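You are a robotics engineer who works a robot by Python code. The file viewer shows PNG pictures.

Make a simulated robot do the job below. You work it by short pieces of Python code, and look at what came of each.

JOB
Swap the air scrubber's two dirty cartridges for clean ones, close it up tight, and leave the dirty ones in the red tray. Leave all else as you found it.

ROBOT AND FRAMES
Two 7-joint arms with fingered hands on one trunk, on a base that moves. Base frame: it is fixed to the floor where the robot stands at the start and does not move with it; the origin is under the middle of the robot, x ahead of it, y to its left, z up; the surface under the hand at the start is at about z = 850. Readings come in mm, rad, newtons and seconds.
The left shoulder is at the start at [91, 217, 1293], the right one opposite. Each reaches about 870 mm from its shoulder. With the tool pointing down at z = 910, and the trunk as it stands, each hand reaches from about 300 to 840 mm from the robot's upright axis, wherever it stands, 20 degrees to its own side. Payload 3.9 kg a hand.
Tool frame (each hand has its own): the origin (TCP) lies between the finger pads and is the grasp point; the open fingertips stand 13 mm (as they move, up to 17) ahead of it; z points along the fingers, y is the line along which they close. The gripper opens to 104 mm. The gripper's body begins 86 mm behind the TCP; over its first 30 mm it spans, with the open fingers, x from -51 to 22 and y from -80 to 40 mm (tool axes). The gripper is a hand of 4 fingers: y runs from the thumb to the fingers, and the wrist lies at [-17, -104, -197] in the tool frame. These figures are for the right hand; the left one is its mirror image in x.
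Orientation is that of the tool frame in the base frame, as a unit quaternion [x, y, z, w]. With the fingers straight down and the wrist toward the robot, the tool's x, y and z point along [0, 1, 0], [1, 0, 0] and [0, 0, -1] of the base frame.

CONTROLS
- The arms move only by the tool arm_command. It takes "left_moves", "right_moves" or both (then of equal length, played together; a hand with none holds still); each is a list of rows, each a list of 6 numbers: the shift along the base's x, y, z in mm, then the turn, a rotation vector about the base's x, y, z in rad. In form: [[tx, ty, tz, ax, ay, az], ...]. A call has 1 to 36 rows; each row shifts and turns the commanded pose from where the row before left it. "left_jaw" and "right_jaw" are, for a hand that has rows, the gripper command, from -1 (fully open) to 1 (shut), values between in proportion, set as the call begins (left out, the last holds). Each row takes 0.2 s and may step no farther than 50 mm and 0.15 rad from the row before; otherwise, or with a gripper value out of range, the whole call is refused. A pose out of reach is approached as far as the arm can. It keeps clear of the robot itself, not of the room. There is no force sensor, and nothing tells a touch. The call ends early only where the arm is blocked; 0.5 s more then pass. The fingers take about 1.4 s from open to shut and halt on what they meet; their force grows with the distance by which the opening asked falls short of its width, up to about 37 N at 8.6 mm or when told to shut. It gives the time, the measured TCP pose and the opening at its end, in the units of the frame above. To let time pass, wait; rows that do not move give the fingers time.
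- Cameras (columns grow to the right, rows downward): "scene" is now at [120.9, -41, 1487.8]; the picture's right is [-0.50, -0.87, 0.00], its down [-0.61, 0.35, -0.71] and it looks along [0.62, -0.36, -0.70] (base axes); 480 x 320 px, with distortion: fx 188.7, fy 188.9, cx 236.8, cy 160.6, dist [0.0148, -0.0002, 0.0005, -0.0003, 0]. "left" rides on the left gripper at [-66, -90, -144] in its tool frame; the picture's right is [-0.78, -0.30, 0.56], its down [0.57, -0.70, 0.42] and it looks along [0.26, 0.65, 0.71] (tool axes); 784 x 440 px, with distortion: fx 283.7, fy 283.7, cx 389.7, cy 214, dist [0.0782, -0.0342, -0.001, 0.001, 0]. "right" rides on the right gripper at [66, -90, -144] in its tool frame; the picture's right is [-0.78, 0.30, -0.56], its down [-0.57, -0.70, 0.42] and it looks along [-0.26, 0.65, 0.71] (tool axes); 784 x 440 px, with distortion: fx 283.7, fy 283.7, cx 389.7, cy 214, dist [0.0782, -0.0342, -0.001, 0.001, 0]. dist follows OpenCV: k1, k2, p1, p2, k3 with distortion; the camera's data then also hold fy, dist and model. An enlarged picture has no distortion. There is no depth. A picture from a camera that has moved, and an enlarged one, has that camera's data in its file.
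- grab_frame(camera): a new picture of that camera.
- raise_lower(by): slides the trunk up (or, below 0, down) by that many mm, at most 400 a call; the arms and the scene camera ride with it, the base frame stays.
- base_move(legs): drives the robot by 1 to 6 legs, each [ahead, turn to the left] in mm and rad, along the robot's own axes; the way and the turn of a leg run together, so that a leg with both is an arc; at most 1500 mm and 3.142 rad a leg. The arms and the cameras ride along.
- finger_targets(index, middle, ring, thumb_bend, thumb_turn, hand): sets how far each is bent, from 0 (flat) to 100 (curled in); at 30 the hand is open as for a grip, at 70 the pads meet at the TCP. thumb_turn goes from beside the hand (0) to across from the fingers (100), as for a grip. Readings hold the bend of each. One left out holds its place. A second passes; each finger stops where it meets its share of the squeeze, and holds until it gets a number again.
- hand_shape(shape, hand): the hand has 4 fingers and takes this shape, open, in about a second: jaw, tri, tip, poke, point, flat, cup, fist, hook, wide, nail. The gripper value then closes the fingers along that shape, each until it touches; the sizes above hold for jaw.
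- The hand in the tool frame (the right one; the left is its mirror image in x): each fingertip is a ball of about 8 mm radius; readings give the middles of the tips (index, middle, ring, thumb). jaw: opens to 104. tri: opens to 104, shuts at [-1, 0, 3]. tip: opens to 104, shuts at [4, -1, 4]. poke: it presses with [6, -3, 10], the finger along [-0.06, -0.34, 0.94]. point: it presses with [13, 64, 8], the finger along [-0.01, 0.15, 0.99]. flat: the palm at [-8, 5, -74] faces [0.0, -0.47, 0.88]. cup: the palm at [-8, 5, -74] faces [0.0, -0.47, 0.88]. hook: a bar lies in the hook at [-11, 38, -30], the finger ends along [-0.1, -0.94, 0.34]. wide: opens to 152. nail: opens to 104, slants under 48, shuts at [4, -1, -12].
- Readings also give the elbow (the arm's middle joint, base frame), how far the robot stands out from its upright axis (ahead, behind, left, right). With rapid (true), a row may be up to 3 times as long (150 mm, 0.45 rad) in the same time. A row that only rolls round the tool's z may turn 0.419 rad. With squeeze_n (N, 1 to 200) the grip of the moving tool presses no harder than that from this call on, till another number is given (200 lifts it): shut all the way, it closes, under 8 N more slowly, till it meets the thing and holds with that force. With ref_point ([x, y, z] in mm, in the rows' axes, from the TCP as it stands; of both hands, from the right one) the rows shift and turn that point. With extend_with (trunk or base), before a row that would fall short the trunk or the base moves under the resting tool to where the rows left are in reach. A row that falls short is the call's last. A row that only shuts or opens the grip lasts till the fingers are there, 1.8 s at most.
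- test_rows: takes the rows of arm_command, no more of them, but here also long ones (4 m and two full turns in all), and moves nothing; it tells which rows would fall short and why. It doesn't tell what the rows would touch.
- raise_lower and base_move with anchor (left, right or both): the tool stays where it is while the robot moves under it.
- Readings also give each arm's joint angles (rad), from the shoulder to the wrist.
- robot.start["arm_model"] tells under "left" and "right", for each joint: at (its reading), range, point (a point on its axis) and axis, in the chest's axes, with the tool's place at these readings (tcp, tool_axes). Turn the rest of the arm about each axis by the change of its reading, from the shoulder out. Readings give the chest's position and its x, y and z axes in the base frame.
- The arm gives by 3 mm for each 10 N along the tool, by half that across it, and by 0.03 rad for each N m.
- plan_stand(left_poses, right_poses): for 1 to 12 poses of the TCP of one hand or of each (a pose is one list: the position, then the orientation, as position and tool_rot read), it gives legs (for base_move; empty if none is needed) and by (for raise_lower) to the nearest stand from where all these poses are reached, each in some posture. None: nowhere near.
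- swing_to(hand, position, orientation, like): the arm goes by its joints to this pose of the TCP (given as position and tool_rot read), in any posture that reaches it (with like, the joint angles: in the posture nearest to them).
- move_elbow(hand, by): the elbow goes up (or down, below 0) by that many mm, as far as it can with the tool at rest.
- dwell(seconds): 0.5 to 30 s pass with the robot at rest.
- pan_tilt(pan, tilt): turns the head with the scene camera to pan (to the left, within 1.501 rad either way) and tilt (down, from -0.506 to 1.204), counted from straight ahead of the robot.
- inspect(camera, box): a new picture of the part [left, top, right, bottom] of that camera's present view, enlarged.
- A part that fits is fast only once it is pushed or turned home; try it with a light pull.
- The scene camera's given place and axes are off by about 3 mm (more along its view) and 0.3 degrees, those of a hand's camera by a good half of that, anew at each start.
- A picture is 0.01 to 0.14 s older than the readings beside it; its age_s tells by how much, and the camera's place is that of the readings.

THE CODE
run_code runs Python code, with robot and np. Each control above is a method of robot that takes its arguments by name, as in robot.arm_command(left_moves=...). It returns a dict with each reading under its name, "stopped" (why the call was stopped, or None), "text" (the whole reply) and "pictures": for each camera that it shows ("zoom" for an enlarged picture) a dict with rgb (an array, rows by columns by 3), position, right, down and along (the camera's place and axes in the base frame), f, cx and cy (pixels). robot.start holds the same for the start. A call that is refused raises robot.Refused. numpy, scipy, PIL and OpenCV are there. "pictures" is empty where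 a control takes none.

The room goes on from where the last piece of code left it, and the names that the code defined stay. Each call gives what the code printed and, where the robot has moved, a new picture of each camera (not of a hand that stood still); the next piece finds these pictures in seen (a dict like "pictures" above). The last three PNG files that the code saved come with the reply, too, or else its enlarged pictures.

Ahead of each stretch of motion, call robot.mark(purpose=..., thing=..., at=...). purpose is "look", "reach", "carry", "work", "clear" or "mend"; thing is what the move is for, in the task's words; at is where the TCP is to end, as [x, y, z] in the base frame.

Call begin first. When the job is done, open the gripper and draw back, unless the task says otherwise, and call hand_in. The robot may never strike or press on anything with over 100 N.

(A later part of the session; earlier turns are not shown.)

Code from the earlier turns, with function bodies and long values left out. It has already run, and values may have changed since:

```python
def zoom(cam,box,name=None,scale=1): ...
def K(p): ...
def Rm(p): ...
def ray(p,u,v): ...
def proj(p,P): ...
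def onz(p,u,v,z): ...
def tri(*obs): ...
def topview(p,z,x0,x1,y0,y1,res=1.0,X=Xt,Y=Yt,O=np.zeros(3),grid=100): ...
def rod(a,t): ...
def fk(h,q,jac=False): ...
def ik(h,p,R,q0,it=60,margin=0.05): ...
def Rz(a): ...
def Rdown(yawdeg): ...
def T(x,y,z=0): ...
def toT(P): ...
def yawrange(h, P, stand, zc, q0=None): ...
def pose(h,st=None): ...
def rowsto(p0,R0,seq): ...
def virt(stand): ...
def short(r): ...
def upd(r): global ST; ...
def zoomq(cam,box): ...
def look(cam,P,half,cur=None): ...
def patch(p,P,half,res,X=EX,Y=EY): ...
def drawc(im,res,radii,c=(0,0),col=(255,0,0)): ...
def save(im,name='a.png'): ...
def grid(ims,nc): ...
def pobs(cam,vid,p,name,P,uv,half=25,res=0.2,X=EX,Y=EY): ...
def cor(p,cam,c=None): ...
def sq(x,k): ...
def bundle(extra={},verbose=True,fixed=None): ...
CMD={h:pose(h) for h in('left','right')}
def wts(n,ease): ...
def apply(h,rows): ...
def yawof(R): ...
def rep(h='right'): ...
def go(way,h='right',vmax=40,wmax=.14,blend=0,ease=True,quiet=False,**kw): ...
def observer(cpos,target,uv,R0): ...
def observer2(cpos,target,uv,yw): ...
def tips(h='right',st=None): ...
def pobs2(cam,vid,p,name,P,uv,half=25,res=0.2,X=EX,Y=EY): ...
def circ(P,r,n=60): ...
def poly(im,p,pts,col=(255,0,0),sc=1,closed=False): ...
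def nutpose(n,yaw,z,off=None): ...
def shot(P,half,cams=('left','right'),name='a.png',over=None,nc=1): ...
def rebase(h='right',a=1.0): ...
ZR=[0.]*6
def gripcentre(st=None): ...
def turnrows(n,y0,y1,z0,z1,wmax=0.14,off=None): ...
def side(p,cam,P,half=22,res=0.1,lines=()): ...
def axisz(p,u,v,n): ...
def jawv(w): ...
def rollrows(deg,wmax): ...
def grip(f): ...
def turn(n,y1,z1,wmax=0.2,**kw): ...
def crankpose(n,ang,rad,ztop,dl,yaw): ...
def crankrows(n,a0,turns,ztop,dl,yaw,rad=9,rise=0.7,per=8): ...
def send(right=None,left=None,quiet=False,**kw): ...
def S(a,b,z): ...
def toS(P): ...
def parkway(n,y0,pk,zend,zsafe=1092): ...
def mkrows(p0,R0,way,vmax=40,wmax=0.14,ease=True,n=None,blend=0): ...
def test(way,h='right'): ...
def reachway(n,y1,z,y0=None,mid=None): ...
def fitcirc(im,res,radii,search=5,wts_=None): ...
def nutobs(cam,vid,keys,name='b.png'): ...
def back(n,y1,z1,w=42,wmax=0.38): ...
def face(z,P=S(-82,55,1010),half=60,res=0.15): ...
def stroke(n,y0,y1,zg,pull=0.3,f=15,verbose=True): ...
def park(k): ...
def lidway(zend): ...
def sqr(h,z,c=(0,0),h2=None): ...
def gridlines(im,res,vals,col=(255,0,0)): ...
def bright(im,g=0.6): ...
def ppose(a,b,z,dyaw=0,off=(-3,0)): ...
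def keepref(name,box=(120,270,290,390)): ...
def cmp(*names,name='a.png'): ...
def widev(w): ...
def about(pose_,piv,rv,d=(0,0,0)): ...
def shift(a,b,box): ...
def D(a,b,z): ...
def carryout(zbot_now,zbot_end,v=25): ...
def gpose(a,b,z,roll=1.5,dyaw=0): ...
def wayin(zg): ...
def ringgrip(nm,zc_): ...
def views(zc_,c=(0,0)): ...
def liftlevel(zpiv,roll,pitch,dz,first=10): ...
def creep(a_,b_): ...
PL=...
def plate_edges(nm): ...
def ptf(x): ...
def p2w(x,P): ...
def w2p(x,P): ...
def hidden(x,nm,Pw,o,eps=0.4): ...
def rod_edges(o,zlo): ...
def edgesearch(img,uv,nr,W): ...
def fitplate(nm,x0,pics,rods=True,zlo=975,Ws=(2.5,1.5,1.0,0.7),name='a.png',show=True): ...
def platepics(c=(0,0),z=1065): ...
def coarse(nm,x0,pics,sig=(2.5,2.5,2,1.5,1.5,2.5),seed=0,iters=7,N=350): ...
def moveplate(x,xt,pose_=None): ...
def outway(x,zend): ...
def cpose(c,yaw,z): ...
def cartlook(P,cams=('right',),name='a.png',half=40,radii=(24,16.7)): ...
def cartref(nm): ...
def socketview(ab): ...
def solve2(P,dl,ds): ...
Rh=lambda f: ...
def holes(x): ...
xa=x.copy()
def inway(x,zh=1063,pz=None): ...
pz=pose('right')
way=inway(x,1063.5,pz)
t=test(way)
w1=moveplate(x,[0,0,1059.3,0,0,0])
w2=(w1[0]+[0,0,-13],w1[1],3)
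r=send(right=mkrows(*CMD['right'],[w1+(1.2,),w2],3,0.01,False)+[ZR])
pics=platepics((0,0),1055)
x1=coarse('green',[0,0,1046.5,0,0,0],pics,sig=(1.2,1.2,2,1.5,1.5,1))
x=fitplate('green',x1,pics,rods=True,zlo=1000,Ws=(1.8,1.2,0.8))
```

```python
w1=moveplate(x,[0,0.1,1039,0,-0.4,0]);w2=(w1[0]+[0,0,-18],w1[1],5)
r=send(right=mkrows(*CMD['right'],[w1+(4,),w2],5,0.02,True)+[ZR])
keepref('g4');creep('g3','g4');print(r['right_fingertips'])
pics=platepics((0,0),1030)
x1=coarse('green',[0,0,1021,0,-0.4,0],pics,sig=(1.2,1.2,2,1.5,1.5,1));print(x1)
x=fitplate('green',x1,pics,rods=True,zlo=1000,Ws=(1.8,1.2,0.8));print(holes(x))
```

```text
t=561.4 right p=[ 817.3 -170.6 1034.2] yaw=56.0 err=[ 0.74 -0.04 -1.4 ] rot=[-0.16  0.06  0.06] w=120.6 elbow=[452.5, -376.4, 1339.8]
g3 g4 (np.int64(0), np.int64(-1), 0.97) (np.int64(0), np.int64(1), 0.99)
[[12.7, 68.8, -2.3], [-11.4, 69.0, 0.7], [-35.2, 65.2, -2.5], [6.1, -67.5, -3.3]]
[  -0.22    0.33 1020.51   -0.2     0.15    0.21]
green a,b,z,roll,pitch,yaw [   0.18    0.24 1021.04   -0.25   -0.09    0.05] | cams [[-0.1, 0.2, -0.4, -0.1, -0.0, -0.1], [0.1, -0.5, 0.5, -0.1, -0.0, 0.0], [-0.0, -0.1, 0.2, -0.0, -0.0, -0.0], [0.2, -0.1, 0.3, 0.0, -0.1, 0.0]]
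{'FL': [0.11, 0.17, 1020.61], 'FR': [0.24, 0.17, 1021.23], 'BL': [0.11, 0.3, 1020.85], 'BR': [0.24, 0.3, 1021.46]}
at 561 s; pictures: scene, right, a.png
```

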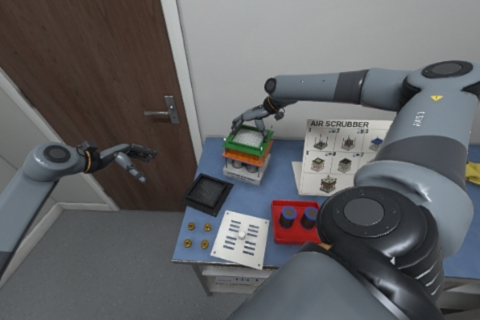

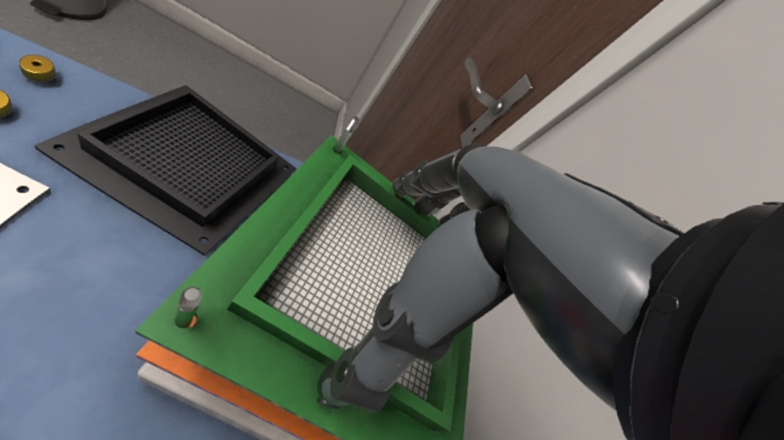

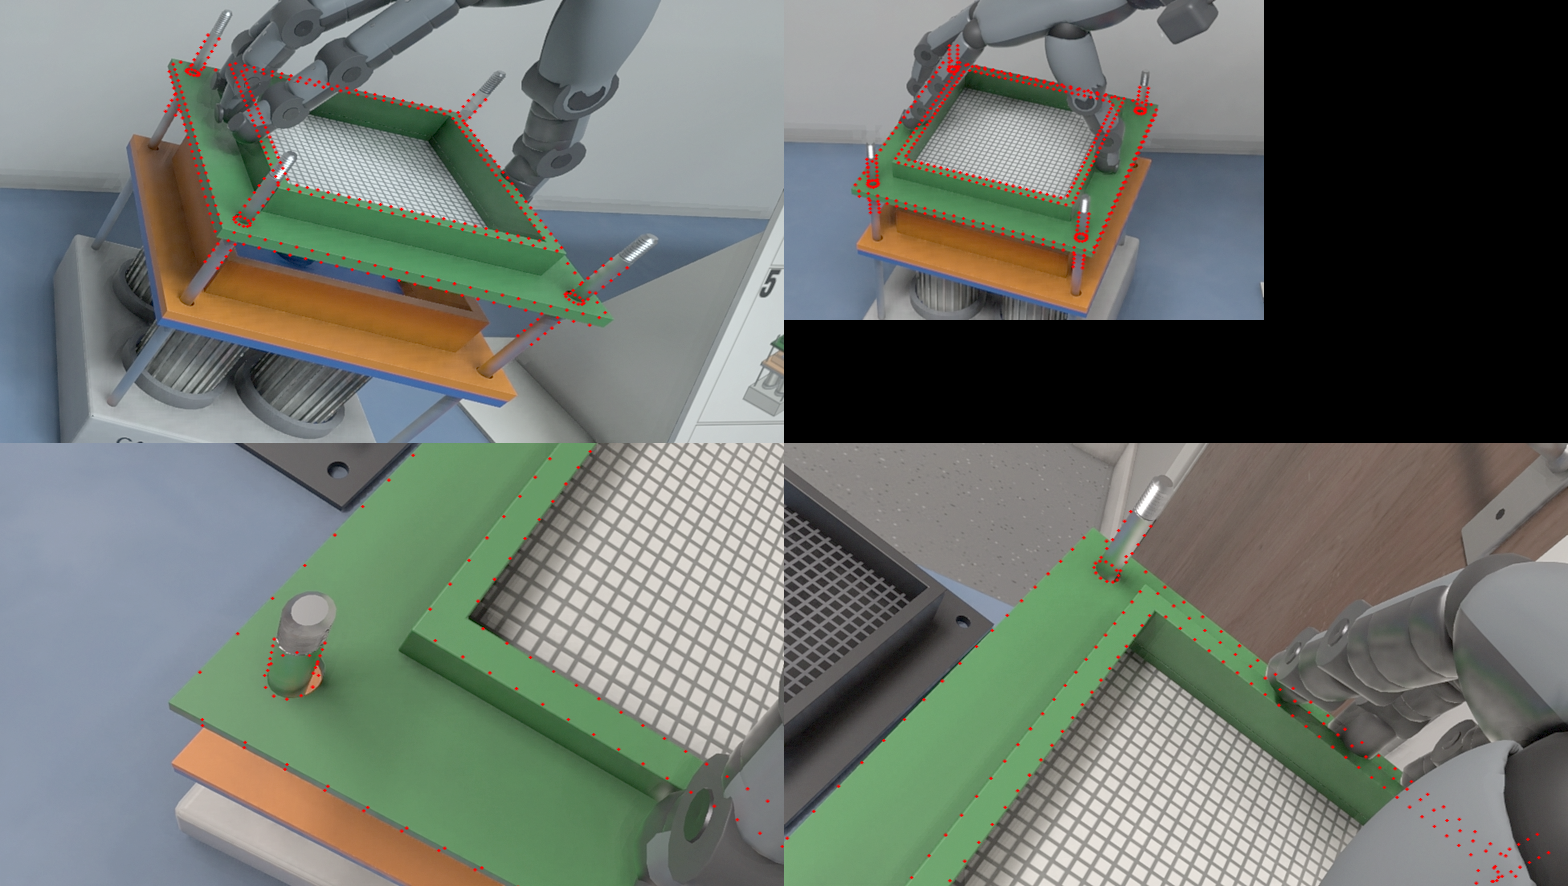

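```python
w1=moveplate(x,[-0.1,-0.1,1003,0,0,0]);w2=(w1[0]+[0,0,-6.5],w1[1],3)
r=send(right=mkrows(*CMD['right'],[w1+(5,),w2],5,0.02,True)+[ZR])
keepref('g5');creep('g4','g5');print(r['right_fingertips'])
pics=platepics((0,0),1010)
x=fitplate('green',[0,0,997.3,0,0,0],pics,rods=True,zlo=1010,Ws=(2.5,1.8,1.2,0.8));print(holes(x))
ps=[look('left',S(-196,102,865),105),look('scene',S(-196,102,865),105),look('right',S(-196,102,865),100)]
x1=coarse('black',[-196,102,851,0,0,0],ps,sig=(3,3,1,0.4,0.4,2));print(x1)
xbl=fitplate('black',x1,ps,rods=False,Ws=(1.8,1.2,0.8),name='b.png')
```

```text
t=563.3 right p=[ 816.4 -170.8 1011.7] yaw=56.1 err=[ 0.29 -0.07  0.64] rot=[-0.08  0.02  0.22] w=120.6 elbow=[460.1, -373.1, 1336.4]
g4 g5 (np.int64(0), np.int64(0), 0.98) (np.int64(-1), np.int64(1), 0.98)
[[12.7, 68.8, -2.3], [-11.4, 69.0, 0.7], [-35.2, 65.2, -2.5], [6.1, -67.5, -3.3]]
green a,b,z,roll,pitch,yaw [  0.27   0.37 997.33  -0.1   -0.1   -0.05] | cams [[0.1, 0.1, -0.3, -0.1, 0.0, -0.1], [-0.2, -0.4, 0.8, -0.0, -0.1, -0.0], [-0.2, -0.4, 0.1, -0.1, -0.0, -0.0], [0.1, -0.2, 0.1, 0.0, -0.0, 0.0]]
{'FL': [0.33, 0.43, 997.07], 'FR': [0.21, 0.43, 997.33], 'BL': [0.33, 0.31, 997.33], 'BR': [0.21, 0.31, 997.6]}
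[-196.8   103.19  851.25   -0.04    0.25   -1.06]
black a,b,z,roll,pitch,yaw [-197.43  103.75  852.5     0.14   -0.19   -0.99] | cams [[0.6, 0.4, 0.4, 0.1, 0.0, -0.1], [-0.2, -0.3, 0.6, -0.0, 0.0, 0.0], [-0.1, -0.8, -0.4, -0.2, -0.1, 0.0]]
at 563 s; pictures: scene, right, a.png, b.png
```

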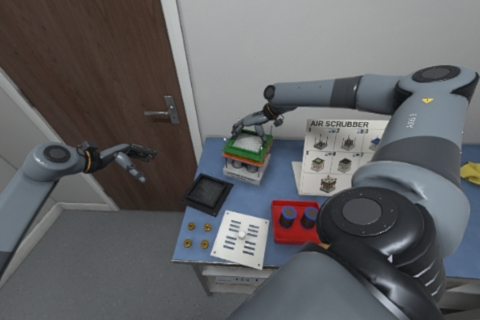

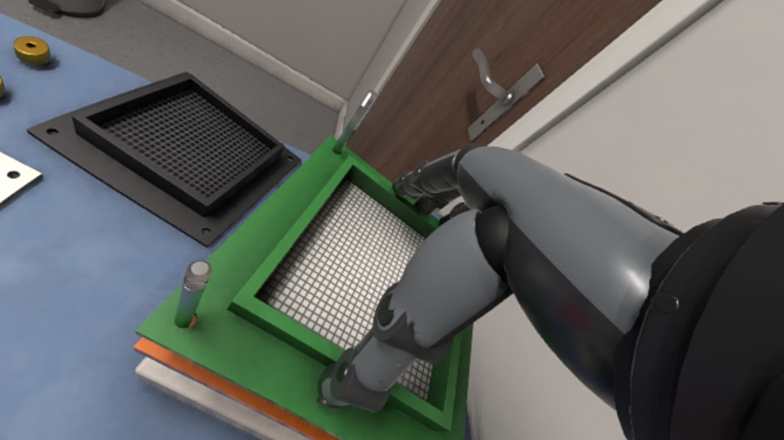

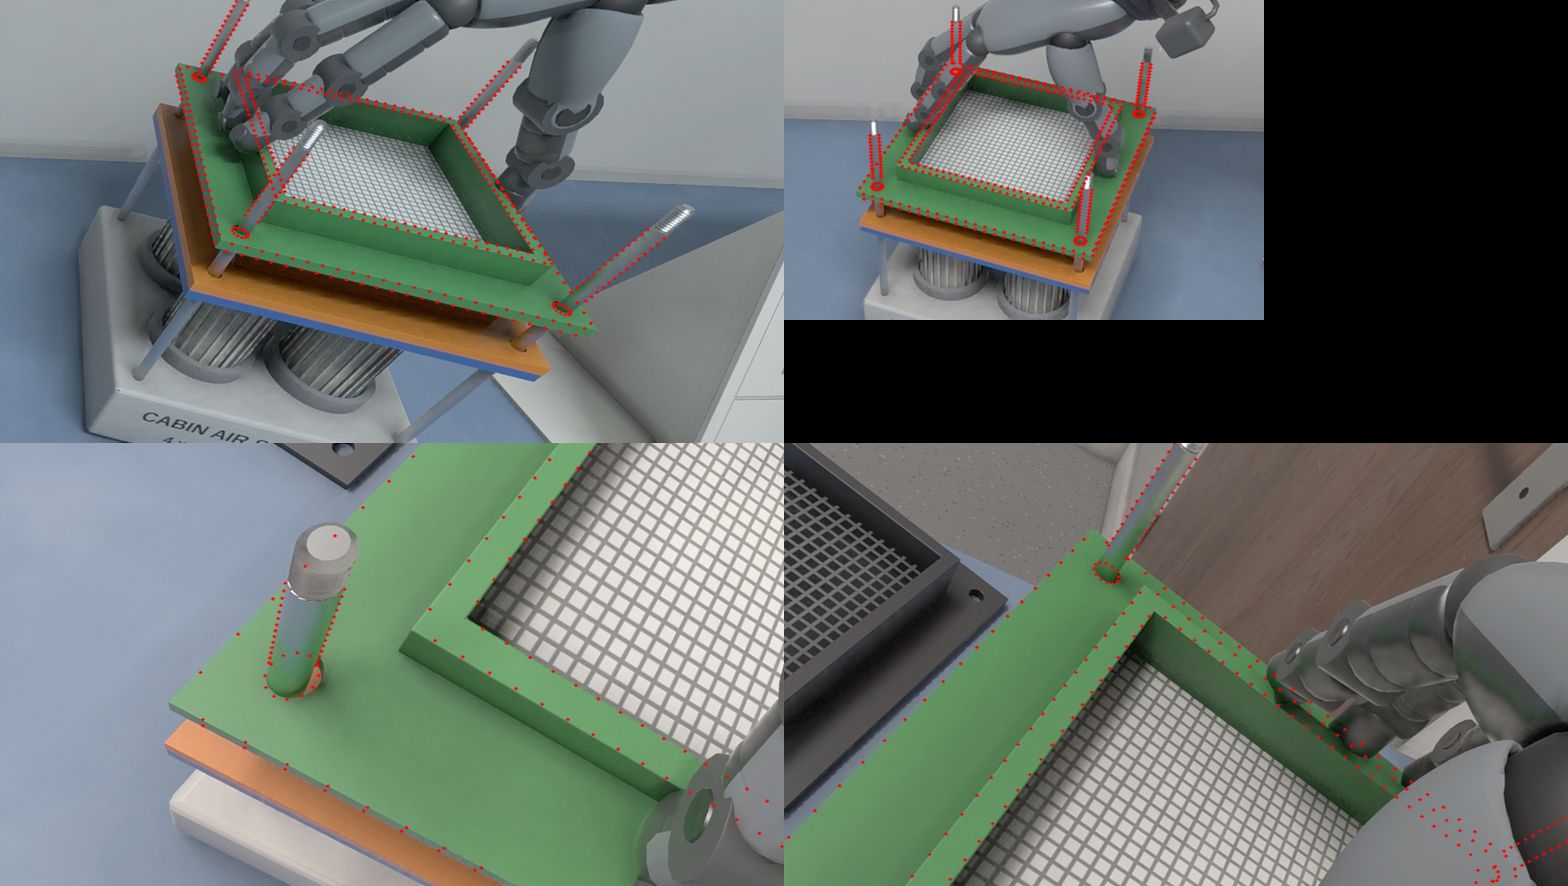

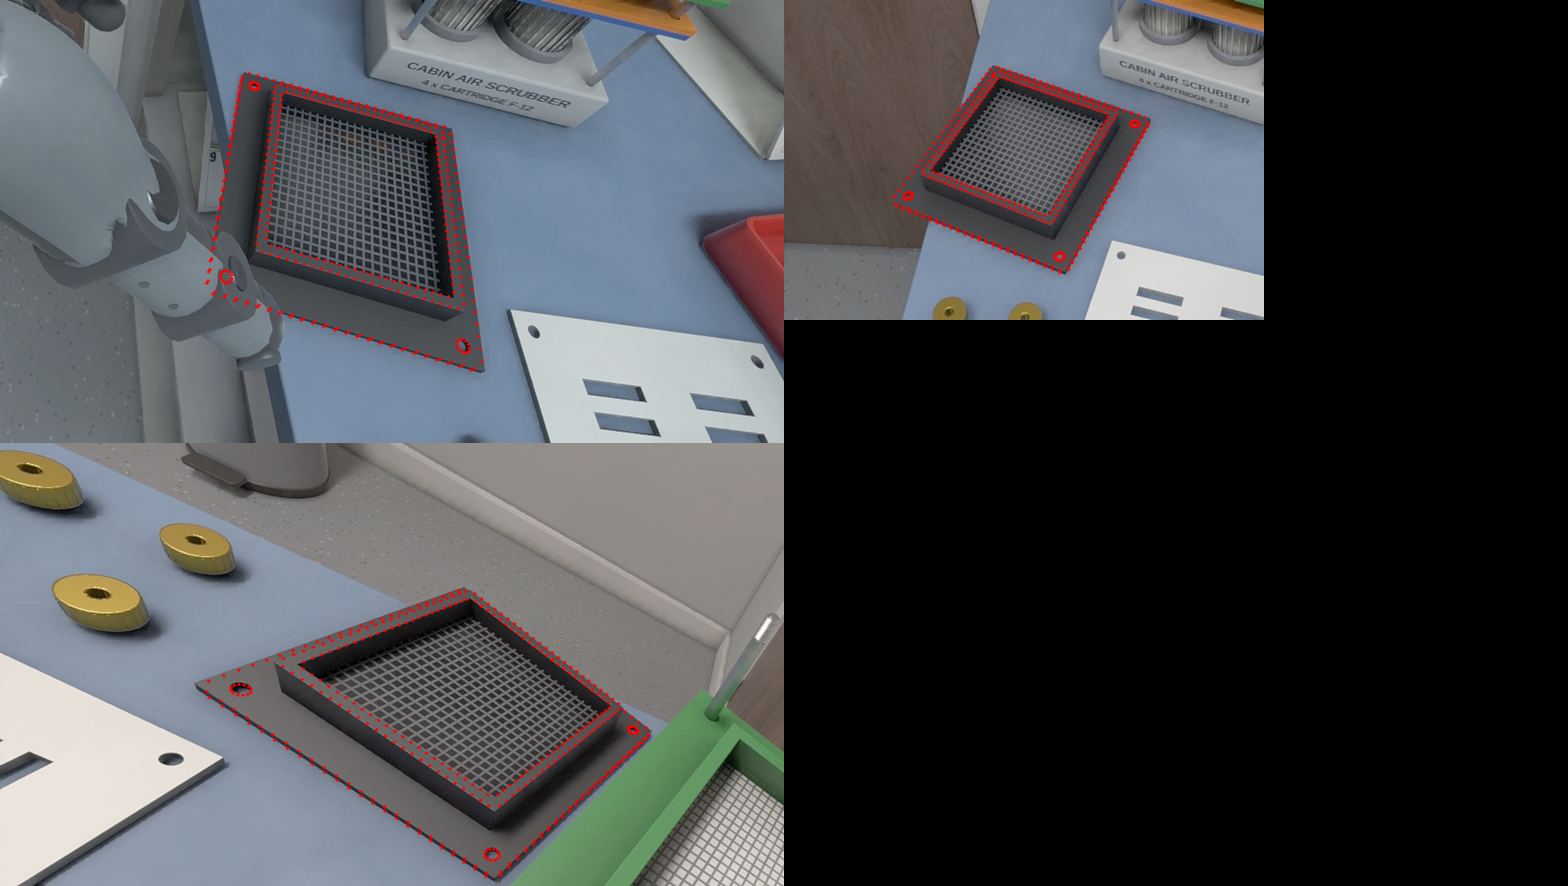

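```python
xbl=np.array([-197.4,103.2,852.8,0,0,-1.0])
g=gpose(xbl[0],xbl[1]+0.3,872.0,roll=-0.3,dyaw=xbl[5])
robot.mark(purpose='clear',thing='green filter frame',at=[816.4,-170.8,1040])
send(right=[[0,0,0.5,0,0,0],[0,0,0.5,0,0,0],ZR,ZR],right_jaw=-1)
p0,R0=CMD['right']
way=[(p0+[0,0,25],R0,12),(np.r_[p0[:2],1082],R0,28),(gpose(-130,66,1082)[0],g[1]),(gpose(-192,102,1025)[0],g[1]),(g[0]+[0,0,32],g[1],30),(g[0]+[0,0,12],g[1],12)]
t=test(way);print(t);assert 'every' in t
robot.mark(purpose='reach',thing='black filter frame',at=[float(v) for v in g[0]])
r=send(right=mkrows(*CMD['right'],way,40,0.1,True,blend=0.6)+[ZR]);print(r['right_fingertips']);print([toS(t) for t in tips()])
pics=platepics(xbl[:2],875)
xbl2=fitplate('black',xbl,pics,rods=False,Ws=(1.8,1.2,0.8))
print([w2p(xbl2,t)[0] for t in tips()])
```

```text
t=564.6 right p=[ 817.  -171.2 1009.7] yaw=56.1 err=[ 0.89 -0.47 -2.36] rot=[ 0.25 -0.08  0.21] w=144.8 elbow=[460.1, -373.1, 1336.4]
every row is in reach
t=568.6 right p=[718.   33.6 881.4] yaw=52.4 err=[ 0.24  1.38 -2.6 ] rot=[-0.08 -0.07  0.13] w=151.1 elbow=[509.2, -326.6, 1242.0]
[[14.2, 82.7, -14.1], [-10.8, 84.2, -13.1], [-37.1, 83.3, -15.9], [-0.1, -84.4, -14.6]]
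[array([-214.01,  187.28,  895.  ]), array([-188.99,  188.4 ,  894.04]), array([-162.71,  187.12,  896.9 ]), array([-202.24,   19.99,  896.48])]
black a,b,z,roll,pitch,yaw [-198.22  103.33  852.98    0.34   -0.03   -1.01] | cams [[0.6, 0.5, 0.1, 0.1, -0.1, -0.1], [-0.1, -0.2, 0.3, -0.0, 0.0, -0.1], [-0.1, 0.2, -0.2, 0.1, 0.0, 0.0], [0.4, -0.7, 0.1, -0.1, -0.1, 0.1]]
[array([-17.25,  83.91,  41.54]), array([ 7.75, 85.46, 40.56]), array([34.05, 84.66, 43.41]), array([ -2.54, -83.14,  43.99])]
at 569 s; pictures: scene, right, a.png
```

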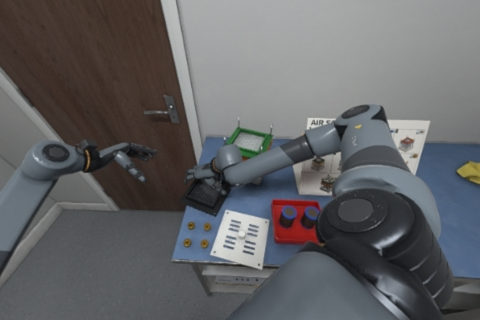

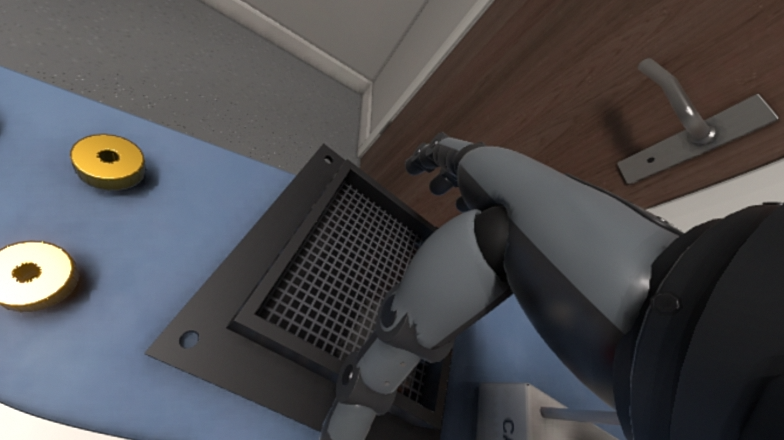

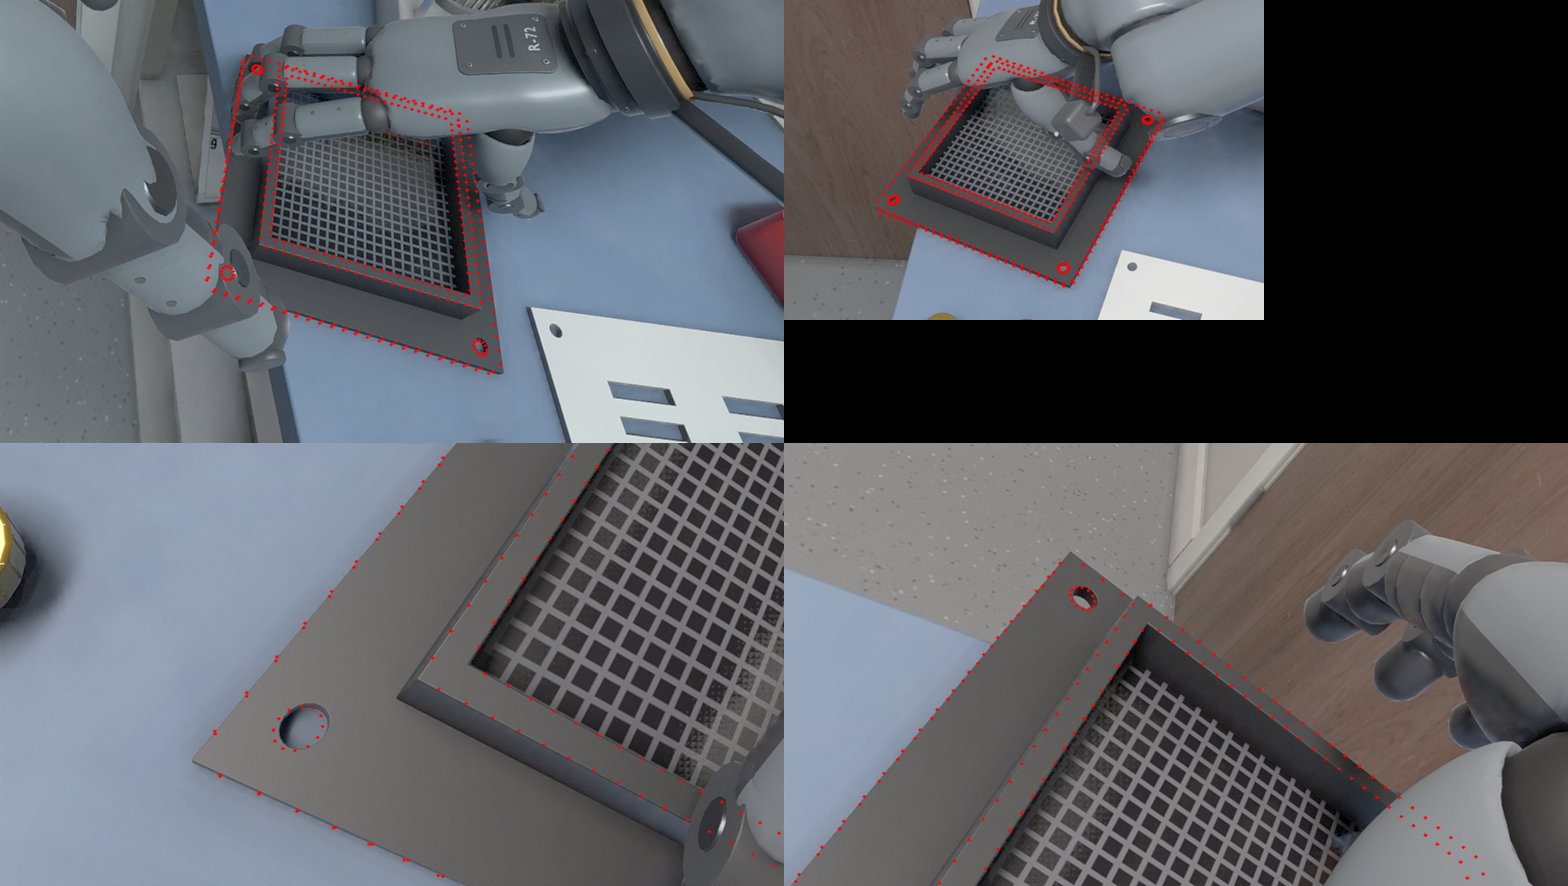

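```python
p,R=CMD['right']
send(right=[[0,0,-4,0,0,0],[0,0,-4,0,0,0],[0,0,-2.3,0,0,0],ZR])
ringgrip('k0',873)
pics=platepics(xbl[:2],875)
x1=coarse('black',xbl2,pics,sig=(2.5,2.5,1.5,1.5,1,1.5));print(x1)
x=fitplate('black',x1,pics,rods=False,Ws=(1.8,1.2,0.8))
print([w2p(x,t)[0] for t in tips()])
```

```text
t=569.8 right p=[718.6  33.  871.8] yaw=52.4 err=[ 0.84  0.78 -1.9 ] rot=[ 0.02 -0.1   0.13] w=151.1 elbow=[510.6, -327.1, 1236.6]
t=571.1 right p=[718.8  33.7 875.2] yaw=52.6 err=[1.04 1.48 1.5 ] rot=[ 0.71 -0.94  0.24] w=122.5 elbow=[511.2, -327.1, 1236.6]
[[12.3, 70.4, -1.6], [-10.7, 68.8, 0.9], [-35.8, 67.4, -3.0], [4.9, -66.4, -2.1]] [22.0, 25.0, 25.0, 0.0, 94.0]
[array([-211.84,  175.38,  877.76]), array([-188.85,  173.51,  875.36]), array([-163.79,  171.73,  879.38]), array([-206.24,   38.5 ,  876.3 ])]
[-199.13  106.31  853.98   -2.04    0.05   -3.19]
black a,b,z,roll,pitch,yaw [-198.88  106.22  854.1    -1.8    -0.33   -3.16] | cams [[-0.1, -0.0, -0.1, 0.1, 0.0, -0.1], [-0.0, 0.0, 0.1, -0.0, 0.0, 0.1], [-0.1, 0.3, -0.1, 0.0, 0.0, 0.0], [0.2, -0.1, 0.0, -0.0, -0.0, 0.0]]
[array([-16.56,  67.58,  25.89]), array([ 6.48, 67.06, 23.31]), array([31.63, 66.53, 27.12]), array([ -3.46, -68.67,  20.11])]
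at 571 s; pictures: scene, right, a.png
```

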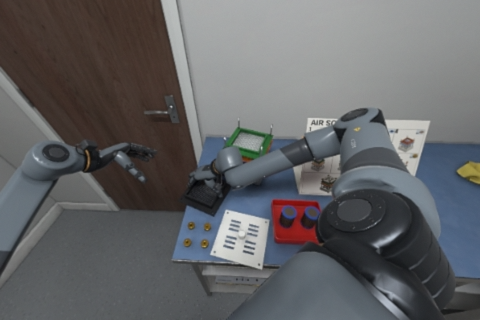

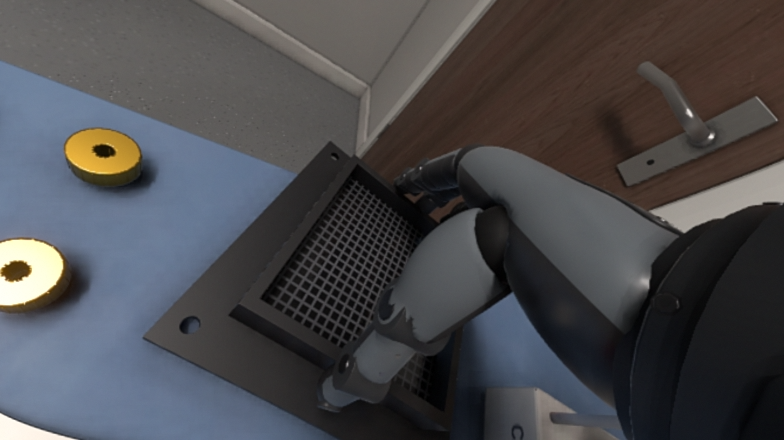

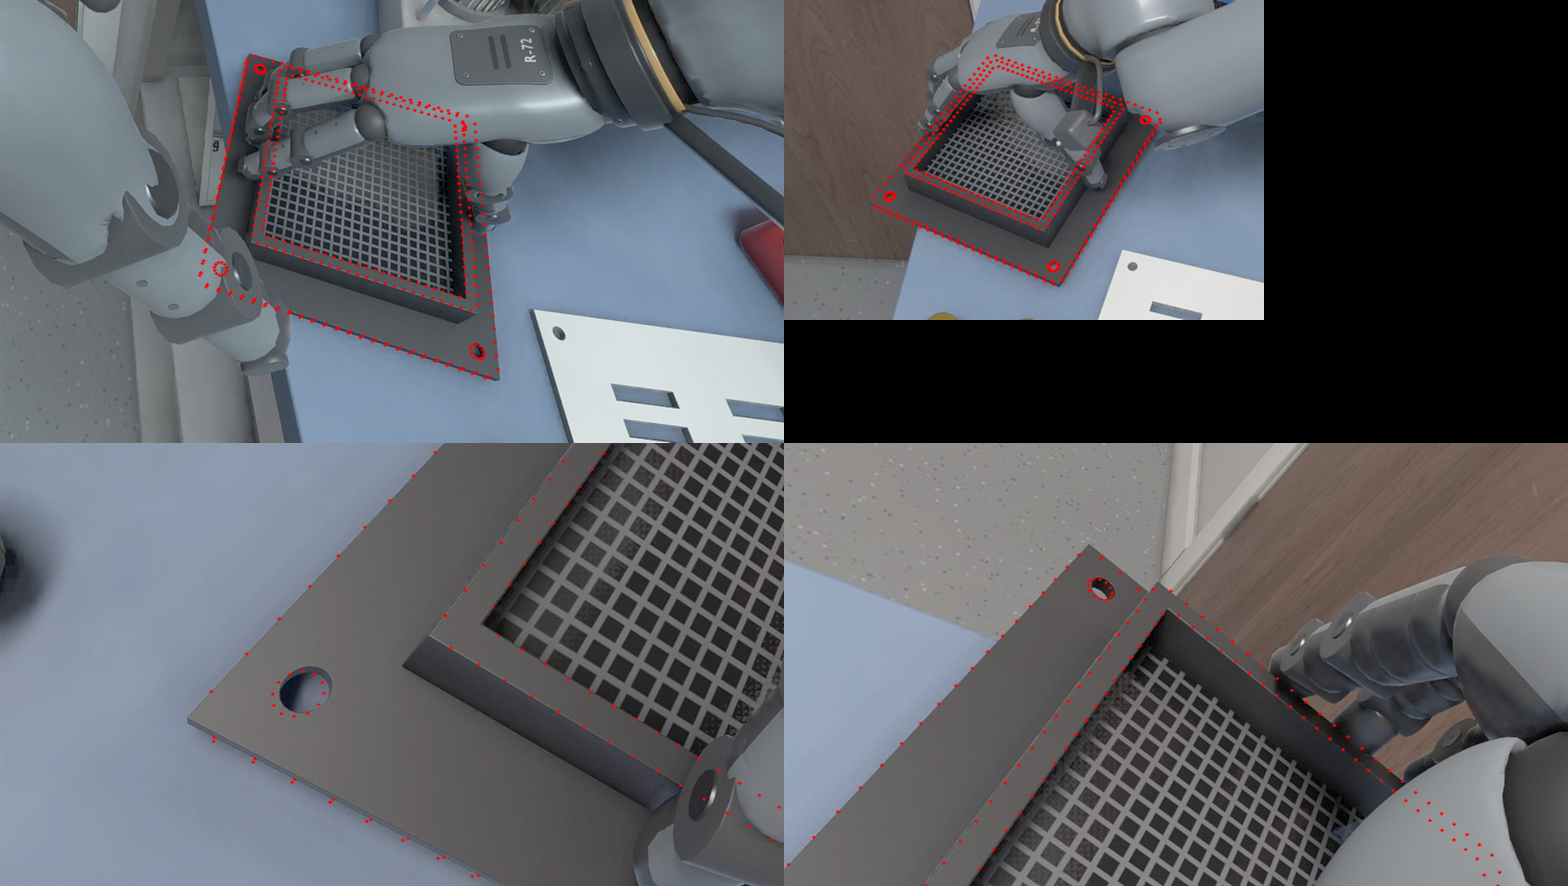

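```python
robot.mark(purpose='carry',thing='black filter frame',at=[815,-169,1038])
rebase(a=0.5)
xa=x.copy();pz=pose('right')
way=[moveplate(xa,[-199,106,864,0.2,0.3,-3],pz)+(4,),moveplate(xa,[-199,105,890,1.5,0.8,-1.5],pz)+(9,)]
r=send(right=mkrows(*CMD['right'],way,9,0.03,True)+[ZR]);print(r['right_fingertips'],r['right_bend'])
keepref('k1');creep('k0','k1')
pics=platepics((-199,105),910)
x1=coarse('black',[-198,103,889,0,0,-1.5],pics,sig=(2,2,2,2,1.5,1.5));print(x1)
x=fitplate('black',x1,pics,rods=False,Ws=(1.8,1.2,0.8))
print([w2p(x,t)[0] for t in tips()])
```

```text
t=573.0 right p=[717.1  30.1 906.5] yaw=54.2 err=[-0.51 -1.4  -4.51] rot=[-0.6   0.6   0.05] w=122.0 elbow=[500.9, -342.4, 1258.6]
[[12.9, 68.7, -1.0], [-10.7, 66.4, 0.7], [-35.4, 64.7, -1.8], [3.9, -68.3, -2.7]] [23.0, 26.0, 26.0, 0.0, 95.0]
k0 k1 (np.int64(-3), np.int64(23), 0.97) (np.int64(-12), np.int64(19), 0.97)
[-196.67  101.56  882.44   -0.36   -0.06   -0.8 ]
black a,b,z,roll,pitch,yaw [-196.57  101.28  883.47   -0.22   -0.73   -0.96] | cams [[0.5, 0.6, -0.0, 0.2, -0.1, -0.1], [-0.1, -0.0, 0.2, 0.0, -0.0, 0.0], [-0.1, -0.1, 0.1, -0.0, 0.0, 0.0], [0.6, -0.3, -0.0, -0.1, -0.1, 0.1]]
[array([-17.81,  67.58,  28.69]), array([ 5.78, 66.17, 26.16]), array([30.59, 65.15, 27.83]), array([ -4.47, -68.9 ,  21.66])]
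at 573 s; pictures: scene, right, a.png
```

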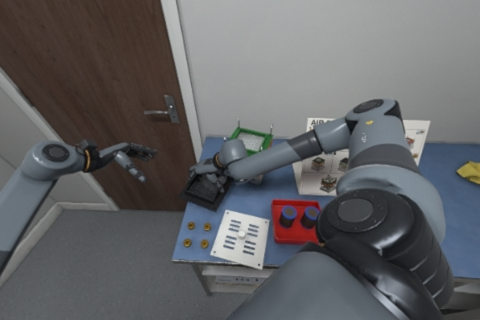

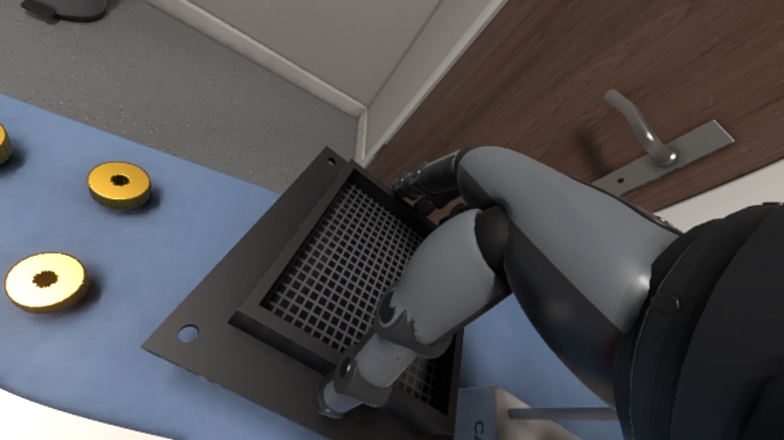

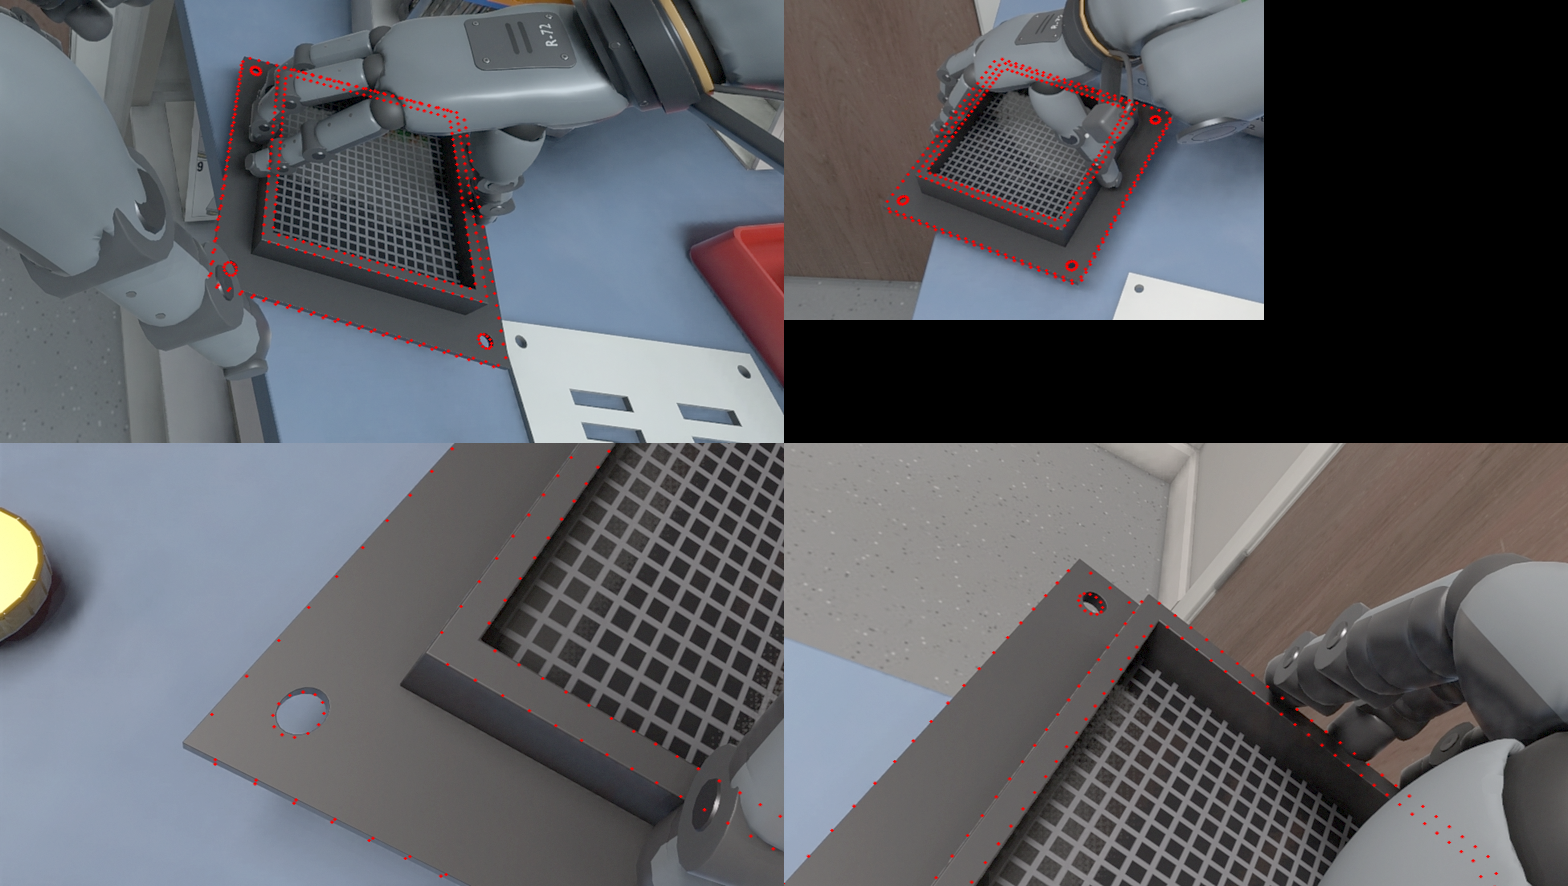

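```python
creep('black1','k1');creep('black4','k1')
_pe=plate_edges
def plate_edges(nm):
    P,Tn=_pe(nm)
    if FLONLY[0] and PL[nm]['ring']:
        k=P[:,2]<PL[nm]['ring']-1;return P[k],Tn[k]
    return P,Tn
FLONLY=[True]
xf=fitplate('black',x,pics,rods=False,Ws=(2.2,1.5,1.0,0.7))
print([w2p(xf,t)[0] for t in tips()])
FLONLY=[False]
for rg in (26.5,27.5,28.6):
    PL['black']['ring']=rg
    fitplate('black',xf,pics,rods=False,Ws=(1.8,1.2,0.8),name='b.png',show=(rg==27.5))
PL['black']['ring']=28.6
cmp('black4','k1',name='c.png')
```

```text
black1 k1 (np.int64(9), np.int64(3), 0.92) (np.int64(16), np.int64(16), 0.86)
black4 k1 (np.int64(15), np.int64(6), 0.91) (np.int64(21), np.int64(11), 0.89)
black a,b,z,roll,pitch,yaw [-196.95  101.17  886.55   -0.19   -0.63   -0.91] | cams [[0.7, 0.1, 0.3, 0.0, -0.2, 0.0], [-0.1, -0.0, 0.3, -0.0, 0.0, 0.0], [-0.1, -0.3, 0.1, -0.1, 0.0, -0.0], [0.1, -0.5, -0.1, -0.1, -0.0, -0.0]]
[array([-17.45,  67.74,  25.53]), array([ 6.14, 66.31, 23.04]), array([30.95, 65.26, 24.75]), array([ -4.22, -68.75,  18.6 ])]
black a,b,z,roll,pitch,yaw [-196.7   100.55  886.67   -0.33   -0.36   -1.01] | cams [[0.8, 0.5, -0.2, 0.1, -0.2, 0.0], [-0.1, -0.0, 0.8, -0.0, -0.0, 0.0], [-0.0, -0.1, -0.2, 0.0, 0.0, -0.0], [0.4, -0.7, 0.1, -0.1, -0.1, -0.0]]
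black a,b,z,roll,pitch,yaw [-196.53  101.41  886.72   -0.09   -0.61   -0.96] | cams [[0.6, 0.2, -0.5, 0.1, -0.2, -0.0], [-0.1, -0.1, 0.4, -0.1, 0.0, -0.0], [0.3, -0.5, 0.3, -0.0, -0.0, 0.0], [-0.2, 0.3, 0.0, 0.0, 0.0, 0.0]]
black a,b,z,roll,pitch,yaw [-196.63  101.24  886.1     0.02   -0.66   -0.82] | cams [[0.5, 0.1, -0.2, 0.0, -0.2, -0.1], [-0.0, -0.2, -0.0, -0.1, 0.0, 0.0], [0.1, -0.3, 0.4, -0.0, -0.0, 0.0], [-0.2, 0.1, 0.1, -0.0, 0.0, 0.1]]
at 573 s; pictures: a.png, b.png, c.png
```

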